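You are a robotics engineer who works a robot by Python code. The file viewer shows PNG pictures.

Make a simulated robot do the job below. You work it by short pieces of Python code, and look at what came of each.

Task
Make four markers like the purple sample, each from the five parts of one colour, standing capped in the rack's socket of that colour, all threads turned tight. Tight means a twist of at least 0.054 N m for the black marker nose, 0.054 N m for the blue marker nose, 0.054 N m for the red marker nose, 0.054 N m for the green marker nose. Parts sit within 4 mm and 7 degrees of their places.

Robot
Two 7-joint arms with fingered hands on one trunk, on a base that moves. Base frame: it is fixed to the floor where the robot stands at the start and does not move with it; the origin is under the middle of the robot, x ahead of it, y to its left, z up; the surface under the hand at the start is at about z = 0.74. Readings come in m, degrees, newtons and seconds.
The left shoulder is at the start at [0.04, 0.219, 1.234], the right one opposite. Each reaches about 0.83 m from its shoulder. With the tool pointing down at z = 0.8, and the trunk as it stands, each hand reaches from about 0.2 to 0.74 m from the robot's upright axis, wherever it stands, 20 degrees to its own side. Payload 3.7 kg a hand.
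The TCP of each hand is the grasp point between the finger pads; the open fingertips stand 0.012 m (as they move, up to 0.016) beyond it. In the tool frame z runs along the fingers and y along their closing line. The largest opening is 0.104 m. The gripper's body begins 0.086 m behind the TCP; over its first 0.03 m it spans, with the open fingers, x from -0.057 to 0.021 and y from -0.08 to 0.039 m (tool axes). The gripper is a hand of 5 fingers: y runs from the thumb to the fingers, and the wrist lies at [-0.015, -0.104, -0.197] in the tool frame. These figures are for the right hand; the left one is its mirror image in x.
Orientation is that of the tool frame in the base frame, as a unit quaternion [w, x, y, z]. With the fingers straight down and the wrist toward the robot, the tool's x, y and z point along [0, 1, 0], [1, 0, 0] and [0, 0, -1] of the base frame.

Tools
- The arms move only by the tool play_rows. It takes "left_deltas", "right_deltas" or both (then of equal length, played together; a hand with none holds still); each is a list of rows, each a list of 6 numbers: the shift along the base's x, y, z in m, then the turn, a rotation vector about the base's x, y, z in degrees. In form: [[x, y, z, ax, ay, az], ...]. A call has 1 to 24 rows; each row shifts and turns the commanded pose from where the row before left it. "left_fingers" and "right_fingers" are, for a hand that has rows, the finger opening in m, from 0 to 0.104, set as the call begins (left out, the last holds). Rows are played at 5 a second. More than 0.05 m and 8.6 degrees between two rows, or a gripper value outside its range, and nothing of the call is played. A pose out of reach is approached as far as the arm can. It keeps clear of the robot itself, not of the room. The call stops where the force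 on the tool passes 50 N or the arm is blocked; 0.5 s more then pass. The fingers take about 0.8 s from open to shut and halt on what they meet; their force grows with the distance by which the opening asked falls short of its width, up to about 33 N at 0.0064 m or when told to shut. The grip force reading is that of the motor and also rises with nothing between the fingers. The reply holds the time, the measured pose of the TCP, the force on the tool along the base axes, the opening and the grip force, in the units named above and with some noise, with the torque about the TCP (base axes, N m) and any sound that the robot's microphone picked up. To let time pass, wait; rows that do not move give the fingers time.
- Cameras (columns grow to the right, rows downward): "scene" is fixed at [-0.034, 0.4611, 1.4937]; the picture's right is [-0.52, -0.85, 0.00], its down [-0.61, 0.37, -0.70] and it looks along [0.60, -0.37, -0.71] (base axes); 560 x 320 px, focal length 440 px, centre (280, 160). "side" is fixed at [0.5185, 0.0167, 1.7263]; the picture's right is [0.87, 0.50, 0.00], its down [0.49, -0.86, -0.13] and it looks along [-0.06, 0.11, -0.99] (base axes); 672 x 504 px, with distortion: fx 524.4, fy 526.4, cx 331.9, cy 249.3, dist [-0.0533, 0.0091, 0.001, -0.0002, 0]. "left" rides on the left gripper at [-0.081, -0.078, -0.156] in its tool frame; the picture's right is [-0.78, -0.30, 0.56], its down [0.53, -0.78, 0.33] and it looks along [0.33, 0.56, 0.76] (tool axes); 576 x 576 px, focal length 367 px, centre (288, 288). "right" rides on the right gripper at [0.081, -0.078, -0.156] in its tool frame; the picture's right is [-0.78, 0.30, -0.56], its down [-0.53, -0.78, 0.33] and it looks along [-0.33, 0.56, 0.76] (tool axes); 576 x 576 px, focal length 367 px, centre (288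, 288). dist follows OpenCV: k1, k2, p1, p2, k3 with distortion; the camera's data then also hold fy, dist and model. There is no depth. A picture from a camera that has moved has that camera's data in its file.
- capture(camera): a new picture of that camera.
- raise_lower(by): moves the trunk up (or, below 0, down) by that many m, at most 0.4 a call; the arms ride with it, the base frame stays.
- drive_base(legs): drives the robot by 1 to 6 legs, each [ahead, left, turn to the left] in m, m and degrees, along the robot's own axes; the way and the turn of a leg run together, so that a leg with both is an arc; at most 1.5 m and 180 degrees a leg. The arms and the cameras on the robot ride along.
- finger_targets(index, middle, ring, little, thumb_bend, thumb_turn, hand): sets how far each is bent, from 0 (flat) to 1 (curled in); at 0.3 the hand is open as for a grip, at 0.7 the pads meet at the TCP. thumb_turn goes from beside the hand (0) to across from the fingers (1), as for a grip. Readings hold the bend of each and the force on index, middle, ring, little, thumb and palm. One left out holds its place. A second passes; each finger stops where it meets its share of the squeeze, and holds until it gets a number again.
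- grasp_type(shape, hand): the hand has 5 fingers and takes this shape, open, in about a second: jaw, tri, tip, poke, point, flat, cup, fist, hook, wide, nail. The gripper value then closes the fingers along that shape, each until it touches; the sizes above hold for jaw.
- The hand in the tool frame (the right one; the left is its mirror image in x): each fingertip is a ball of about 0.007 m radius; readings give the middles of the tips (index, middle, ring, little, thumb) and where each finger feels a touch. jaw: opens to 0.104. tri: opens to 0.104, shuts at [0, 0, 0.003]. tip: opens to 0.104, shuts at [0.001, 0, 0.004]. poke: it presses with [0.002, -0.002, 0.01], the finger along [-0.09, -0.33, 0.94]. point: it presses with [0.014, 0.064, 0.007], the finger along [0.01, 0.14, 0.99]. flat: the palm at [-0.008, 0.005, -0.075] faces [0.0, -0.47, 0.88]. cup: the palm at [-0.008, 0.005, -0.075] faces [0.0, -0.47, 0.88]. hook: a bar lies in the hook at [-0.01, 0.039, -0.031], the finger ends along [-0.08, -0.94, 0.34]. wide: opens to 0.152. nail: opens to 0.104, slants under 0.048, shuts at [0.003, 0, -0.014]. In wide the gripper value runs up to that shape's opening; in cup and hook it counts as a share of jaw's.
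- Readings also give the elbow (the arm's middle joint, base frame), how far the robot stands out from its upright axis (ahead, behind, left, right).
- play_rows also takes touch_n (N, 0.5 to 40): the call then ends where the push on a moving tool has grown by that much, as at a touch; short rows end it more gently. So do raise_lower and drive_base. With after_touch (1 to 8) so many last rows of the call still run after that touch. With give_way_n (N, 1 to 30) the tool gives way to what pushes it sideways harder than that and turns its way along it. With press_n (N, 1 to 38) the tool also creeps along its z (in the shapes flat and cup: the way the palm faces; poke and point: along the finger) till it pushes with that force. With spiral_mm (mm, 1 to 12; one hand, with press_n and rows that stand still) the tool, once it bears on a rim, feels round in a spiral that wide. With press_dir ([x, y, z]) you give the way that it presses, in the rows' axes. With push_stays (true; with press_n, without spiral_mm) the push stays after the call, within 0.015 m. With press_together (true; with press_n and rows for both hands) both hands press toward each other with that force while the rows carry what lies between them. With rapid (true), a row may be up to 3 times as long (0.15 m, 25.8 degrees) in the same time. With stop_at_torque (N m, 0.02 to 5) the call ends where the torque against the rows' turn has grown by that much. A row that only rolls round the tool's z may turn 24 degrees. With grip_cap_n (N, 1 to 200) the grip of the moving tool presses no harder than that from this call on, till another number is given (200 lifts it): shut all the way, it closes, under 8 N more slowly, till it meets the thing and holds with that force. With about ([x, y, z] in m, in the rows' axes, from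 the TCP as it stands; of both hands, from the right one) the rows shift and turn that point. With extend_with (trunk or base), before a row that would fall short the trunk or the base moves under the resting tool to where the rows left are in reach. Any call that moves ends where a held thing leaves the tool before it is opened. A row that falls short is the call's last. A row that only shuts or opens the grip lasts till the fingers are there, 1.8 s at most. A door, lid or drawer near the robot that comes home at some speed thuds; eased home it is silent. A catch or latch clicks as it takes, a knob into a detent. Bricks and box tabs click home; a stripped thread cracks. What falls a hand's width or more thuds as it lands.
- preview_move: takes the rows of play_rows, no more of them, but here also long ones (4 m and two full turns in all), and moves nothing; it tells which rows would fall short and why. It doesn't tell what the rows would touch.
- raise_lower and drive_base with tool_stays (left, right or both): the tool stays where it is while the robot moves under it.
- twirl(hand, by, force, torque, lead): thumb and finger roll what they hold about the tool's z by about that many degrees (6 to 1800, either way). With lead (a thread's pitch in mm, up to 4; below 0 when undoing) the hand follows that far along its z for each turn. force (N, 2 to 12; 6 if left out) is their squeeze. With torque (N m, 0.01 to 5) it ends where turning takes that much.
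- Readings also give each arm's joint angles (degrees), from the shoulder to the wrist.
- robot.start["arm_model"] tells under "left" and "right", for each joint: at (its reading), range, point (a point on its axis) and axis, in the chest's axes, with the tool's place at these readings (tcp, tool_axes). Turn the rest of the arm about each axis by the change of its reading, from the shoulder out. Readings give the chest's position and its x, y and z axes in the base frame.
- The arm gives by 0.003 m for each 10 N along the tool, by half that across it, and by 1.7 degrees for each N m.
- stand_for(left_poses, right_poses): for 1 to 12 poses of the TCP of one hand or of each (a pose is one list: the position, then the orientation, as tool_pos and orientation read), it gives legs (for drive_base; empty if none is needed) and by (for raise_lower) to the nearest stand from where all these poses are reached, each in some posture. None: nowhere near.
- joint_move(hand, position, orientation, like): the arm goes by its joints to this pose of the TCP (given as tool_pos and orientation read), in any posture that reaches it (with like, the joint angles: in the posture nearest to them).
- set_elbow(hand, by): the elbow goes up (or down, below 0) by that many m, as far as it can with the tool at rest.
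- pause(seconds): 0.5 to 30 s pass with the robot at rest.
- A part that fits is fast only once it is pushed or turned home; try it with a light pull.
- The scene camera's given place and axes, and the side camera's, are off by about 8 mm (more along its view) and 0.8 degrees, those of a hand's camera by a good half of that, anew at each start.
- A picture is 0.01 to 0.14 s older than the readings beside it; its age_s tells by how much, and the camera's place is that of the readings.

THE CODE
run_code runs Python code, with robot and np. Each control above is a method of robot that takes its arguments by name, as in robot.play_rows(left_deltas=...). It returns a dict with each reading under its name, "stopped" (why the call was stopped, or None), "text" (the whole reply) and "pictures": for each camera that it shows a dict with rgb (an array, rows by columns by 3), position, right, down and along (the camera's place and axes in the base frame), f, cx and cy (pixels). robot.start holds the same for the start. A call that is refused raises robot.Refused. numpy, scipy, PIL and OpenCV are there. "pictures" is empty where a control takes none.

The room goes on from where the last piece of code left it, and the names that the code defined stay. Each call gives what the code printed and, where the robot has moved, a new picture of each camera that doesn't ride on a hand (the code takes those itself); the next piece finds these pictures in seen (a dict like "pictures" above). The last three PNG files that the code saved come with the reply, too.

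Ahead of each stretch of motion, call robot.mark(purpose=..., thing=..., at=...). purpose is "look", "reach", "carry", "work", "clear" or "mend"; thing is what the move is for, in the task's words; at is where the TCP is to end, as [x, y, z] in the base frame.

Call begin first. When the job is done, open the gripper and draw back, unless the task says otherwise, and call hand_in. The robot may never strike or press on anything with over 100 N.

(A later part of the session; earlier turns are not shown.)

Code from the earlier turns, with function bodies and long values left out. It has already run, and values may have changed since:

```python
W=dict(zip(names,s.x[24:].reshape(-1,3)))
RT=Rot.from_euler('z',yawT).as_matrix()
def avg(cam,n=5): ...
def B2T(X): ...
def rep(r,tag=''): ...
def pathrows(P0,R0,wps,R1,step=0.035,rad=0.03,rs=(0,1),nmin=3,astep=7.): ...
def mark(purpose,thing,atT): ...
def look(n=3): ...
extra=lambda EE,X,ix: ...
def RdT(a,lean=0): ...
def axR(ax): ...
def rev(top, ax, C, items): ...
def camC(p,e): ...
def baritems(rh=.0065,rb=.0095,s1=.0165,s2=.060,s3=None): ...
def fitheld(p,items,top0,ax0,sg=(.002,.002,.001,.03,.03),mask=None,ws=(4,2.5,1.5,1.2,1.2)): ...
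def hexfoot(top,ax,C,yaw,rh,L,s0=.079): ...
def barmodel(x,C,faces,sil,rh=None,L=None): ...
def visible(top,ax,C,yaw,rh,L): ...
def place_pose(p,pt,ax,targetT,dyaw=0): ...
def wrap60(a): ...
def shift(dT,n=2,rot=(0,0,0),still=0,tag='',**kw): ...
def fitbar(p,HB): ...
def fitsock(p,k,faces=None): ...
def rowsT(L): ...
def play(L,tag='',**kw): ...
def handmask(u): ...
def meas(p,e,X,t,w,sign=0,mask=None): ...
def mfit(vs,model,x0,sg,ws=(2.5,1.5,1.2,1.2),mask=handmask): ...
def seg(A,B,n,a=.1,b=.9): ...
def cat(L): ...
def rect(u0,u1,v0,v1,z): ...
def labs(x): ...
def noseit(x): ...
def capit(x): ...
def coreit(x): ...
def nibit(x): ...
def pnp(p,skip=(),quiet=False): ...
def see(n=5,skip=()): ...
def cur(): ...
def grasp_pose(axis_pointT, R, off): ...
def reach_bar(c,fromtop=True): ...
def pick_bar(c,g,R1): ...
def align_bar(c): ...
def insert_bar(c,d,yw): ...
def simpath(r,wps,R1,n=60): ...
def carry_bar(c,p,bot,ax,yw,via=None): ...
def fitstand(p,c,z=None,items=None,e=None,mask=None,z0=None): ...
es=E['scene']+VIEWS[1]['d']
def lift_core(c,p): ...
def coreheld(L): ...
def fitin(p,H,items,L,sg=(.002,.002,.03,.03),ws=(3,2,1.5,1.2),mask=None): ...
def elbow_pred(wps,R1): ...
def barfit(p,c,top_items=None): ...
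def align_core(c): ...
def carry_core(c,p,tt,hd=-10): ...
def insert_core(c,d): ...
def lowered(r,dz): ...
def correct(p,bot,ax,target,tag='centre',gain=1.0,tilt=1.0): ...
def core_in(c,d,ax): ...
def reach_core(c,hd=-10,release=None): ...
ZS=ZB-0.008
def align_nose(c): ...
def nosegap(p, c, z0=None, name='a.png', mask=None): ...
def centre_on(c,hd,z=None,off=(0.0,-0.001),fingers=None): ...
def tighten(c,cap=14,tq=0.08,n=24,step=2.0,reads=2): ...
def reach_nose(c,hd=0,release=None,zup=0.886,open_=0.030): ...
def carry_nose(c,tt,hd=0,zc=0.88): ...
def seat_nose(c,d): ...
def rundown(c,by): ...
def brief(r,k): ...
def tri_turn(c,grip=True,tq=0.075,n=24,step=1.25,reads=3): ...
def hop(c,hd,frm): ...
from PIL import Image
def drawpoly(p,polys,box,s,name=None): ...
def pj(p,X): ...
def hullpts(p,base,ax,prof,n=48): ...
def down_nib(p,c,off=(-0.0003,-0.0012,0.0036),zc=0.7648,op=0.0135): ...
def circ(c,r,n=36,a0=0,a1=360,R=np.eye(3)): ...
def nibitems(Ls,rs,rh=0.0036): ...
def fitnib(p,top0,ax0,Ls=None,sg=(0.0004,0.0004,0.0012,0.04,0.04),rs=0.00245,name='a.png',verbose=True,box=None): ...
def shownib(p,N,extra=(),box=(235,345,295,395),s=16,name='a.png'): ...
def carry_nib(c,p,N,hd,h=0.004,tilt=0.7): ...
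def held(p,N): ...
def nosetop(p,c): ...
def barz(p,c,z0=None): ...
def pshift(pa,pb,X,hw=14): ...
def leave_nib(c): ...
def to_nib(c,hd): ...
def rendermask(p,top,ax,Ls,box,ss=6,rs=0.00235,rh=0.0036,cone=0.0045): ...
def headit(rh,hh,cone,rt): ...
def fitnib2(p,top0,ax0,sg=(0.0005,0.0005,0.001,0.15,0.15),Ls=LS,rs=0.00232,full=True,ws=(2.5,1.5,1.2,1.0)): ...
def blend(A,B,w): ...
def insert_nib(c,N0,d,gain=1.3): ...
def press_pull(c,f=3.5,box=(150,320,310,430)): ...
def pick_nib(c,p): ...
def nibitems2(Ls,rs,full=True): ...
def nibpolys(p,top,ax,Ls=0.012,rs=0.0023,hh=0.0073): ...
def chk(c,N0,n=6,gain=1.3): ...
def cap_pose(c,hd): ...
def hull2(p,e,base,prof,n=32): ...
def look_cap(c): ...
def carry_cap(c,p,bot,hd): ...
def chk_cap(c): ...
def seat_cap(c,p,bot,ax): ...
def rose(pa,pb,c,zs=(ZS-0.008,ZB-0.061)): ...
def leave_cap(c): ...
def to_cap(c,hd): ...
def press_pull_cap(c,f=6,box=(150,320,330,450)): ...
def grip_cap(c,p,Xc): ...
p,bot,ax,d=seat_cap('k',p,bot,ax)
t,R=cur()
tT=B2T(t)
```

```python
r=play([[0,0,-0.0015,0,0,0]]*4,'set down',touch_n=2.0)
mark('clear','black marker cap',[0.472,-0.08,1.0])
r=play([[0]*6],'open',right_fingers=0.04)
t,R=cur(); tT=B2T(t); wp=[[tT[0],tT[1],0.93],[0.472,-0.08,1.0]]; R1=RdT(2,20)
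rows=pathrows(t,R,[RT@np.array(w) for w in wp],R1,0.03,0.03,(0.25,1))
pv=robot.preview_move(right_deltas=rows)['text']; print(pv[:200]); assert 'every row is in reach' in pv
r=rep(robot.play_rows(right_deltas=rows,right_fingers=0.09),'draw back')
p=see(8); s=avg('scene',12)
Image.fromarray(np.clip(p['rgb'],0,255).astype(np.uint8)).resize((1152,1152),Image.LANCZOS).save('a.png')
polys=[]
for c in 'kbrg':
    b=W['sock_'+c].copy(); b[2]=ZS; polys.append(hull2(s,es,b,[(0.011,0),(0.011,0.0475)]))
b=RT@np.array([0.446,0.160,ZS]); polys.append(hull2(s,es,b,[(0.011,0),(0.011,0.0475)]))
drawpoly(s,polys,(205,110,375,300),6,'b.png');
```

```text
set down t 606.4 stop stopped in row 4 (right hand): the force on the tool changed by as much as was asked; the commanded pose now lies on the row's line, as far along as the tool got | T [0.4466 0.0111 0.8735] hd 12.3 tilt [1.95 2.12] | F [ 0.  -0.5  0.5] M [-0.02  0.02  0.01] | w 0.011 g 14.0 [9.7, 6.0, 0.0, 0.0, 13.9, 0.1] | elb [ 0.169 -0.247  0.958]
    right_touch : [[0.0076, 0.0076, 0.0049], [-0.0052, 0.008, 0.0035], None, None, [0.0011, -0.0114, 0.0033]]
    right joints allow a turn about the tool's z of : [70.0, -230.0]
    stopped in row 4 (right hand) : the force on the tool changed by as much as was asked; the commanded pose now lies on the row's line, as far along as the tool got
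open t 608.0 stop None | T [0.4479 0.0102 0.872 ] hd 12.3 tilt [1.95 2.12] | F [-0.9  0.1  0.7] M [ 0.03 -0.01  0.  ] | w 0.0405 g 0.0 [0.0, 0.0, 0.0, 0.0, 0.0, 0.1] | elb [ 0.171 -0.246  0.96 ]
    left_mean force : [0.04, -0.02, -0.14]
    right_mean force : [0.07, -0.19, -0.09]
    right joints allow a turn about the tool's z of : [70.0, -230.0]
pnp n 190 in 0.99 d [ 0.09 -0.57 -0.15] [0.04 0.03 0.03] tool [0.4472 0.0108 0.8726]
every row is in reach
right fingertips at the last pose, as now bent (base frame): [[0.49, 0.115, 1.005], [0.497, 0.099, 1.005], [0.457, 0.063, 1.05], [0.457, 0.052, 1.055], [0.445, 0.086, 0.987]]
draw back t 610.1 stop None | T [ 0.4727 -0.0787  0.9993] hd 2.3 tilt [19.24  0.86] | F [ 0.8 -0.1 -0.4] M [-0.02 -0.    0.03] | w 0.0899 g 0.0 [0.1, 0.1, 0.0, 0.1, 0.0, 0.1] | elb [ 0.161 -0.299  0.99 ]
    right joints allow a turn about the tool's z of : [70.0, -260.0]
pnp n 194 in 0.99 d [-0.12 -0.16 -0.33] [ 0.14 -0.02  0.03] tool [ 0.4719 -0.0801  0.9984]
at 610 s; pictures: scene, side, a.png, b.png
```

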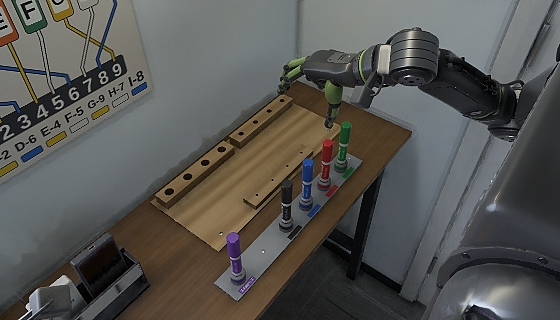

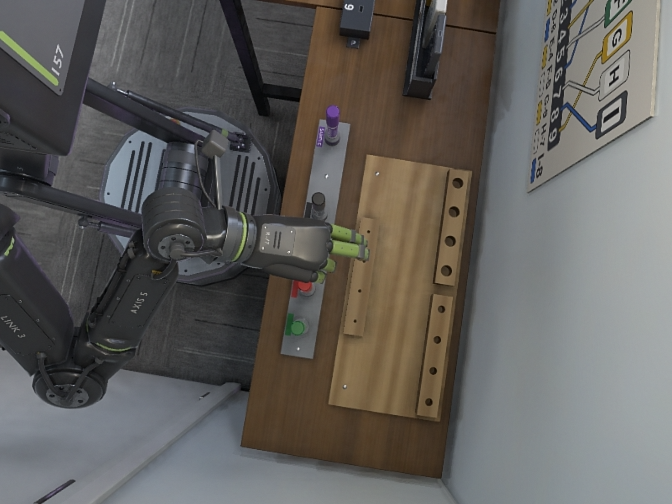

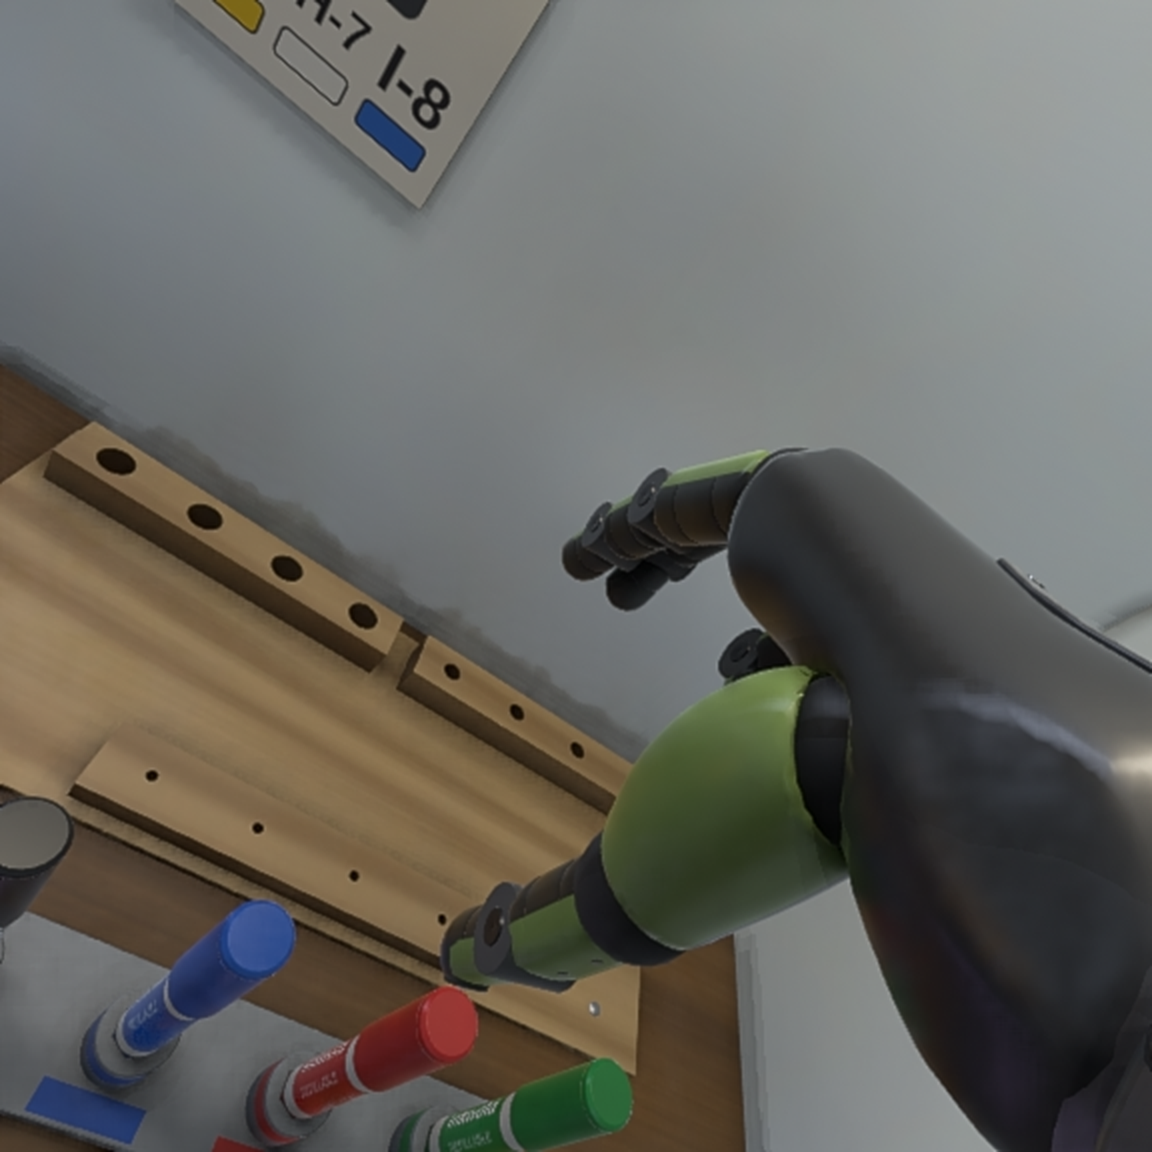

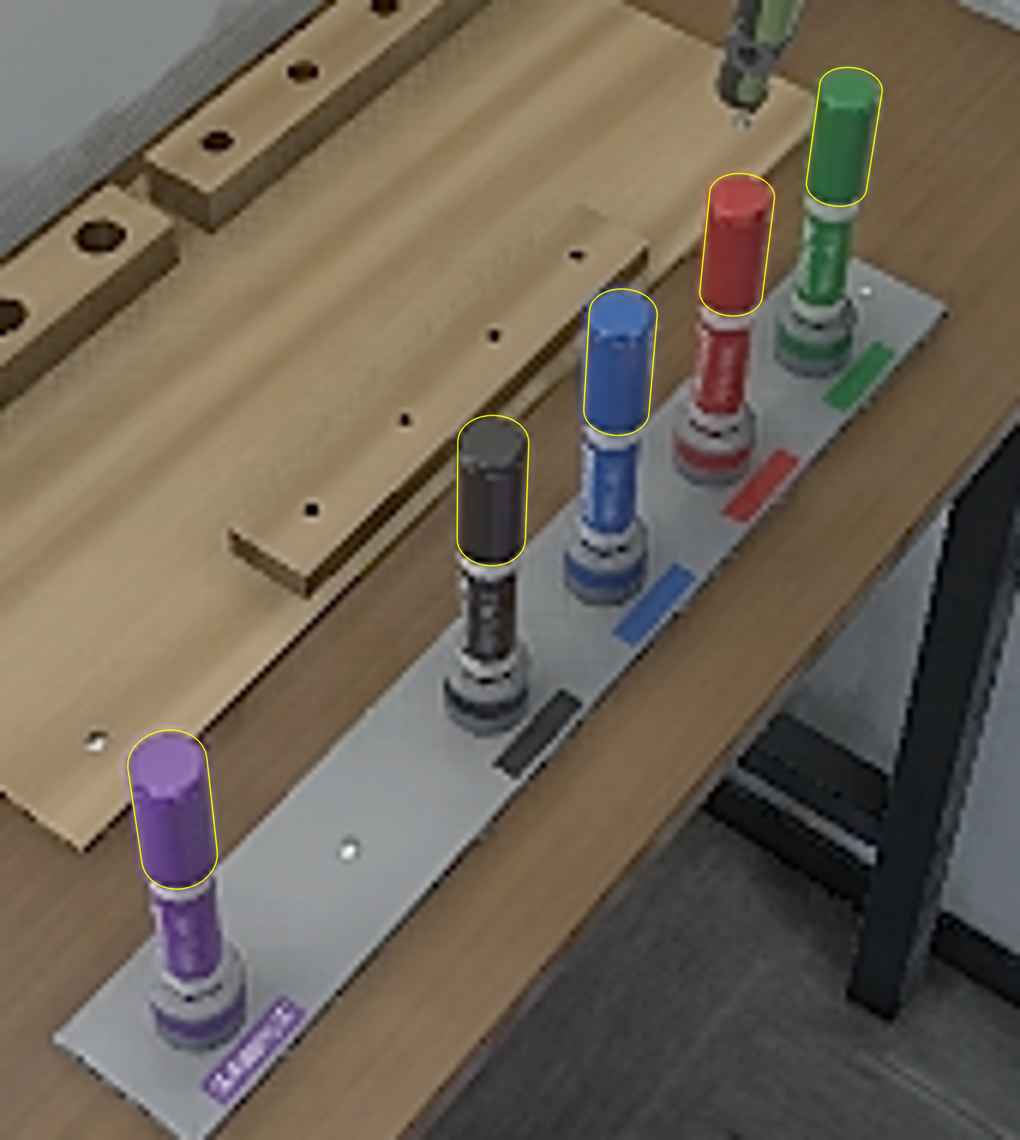

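Request:
hand_in()

```text
Handed in.
```

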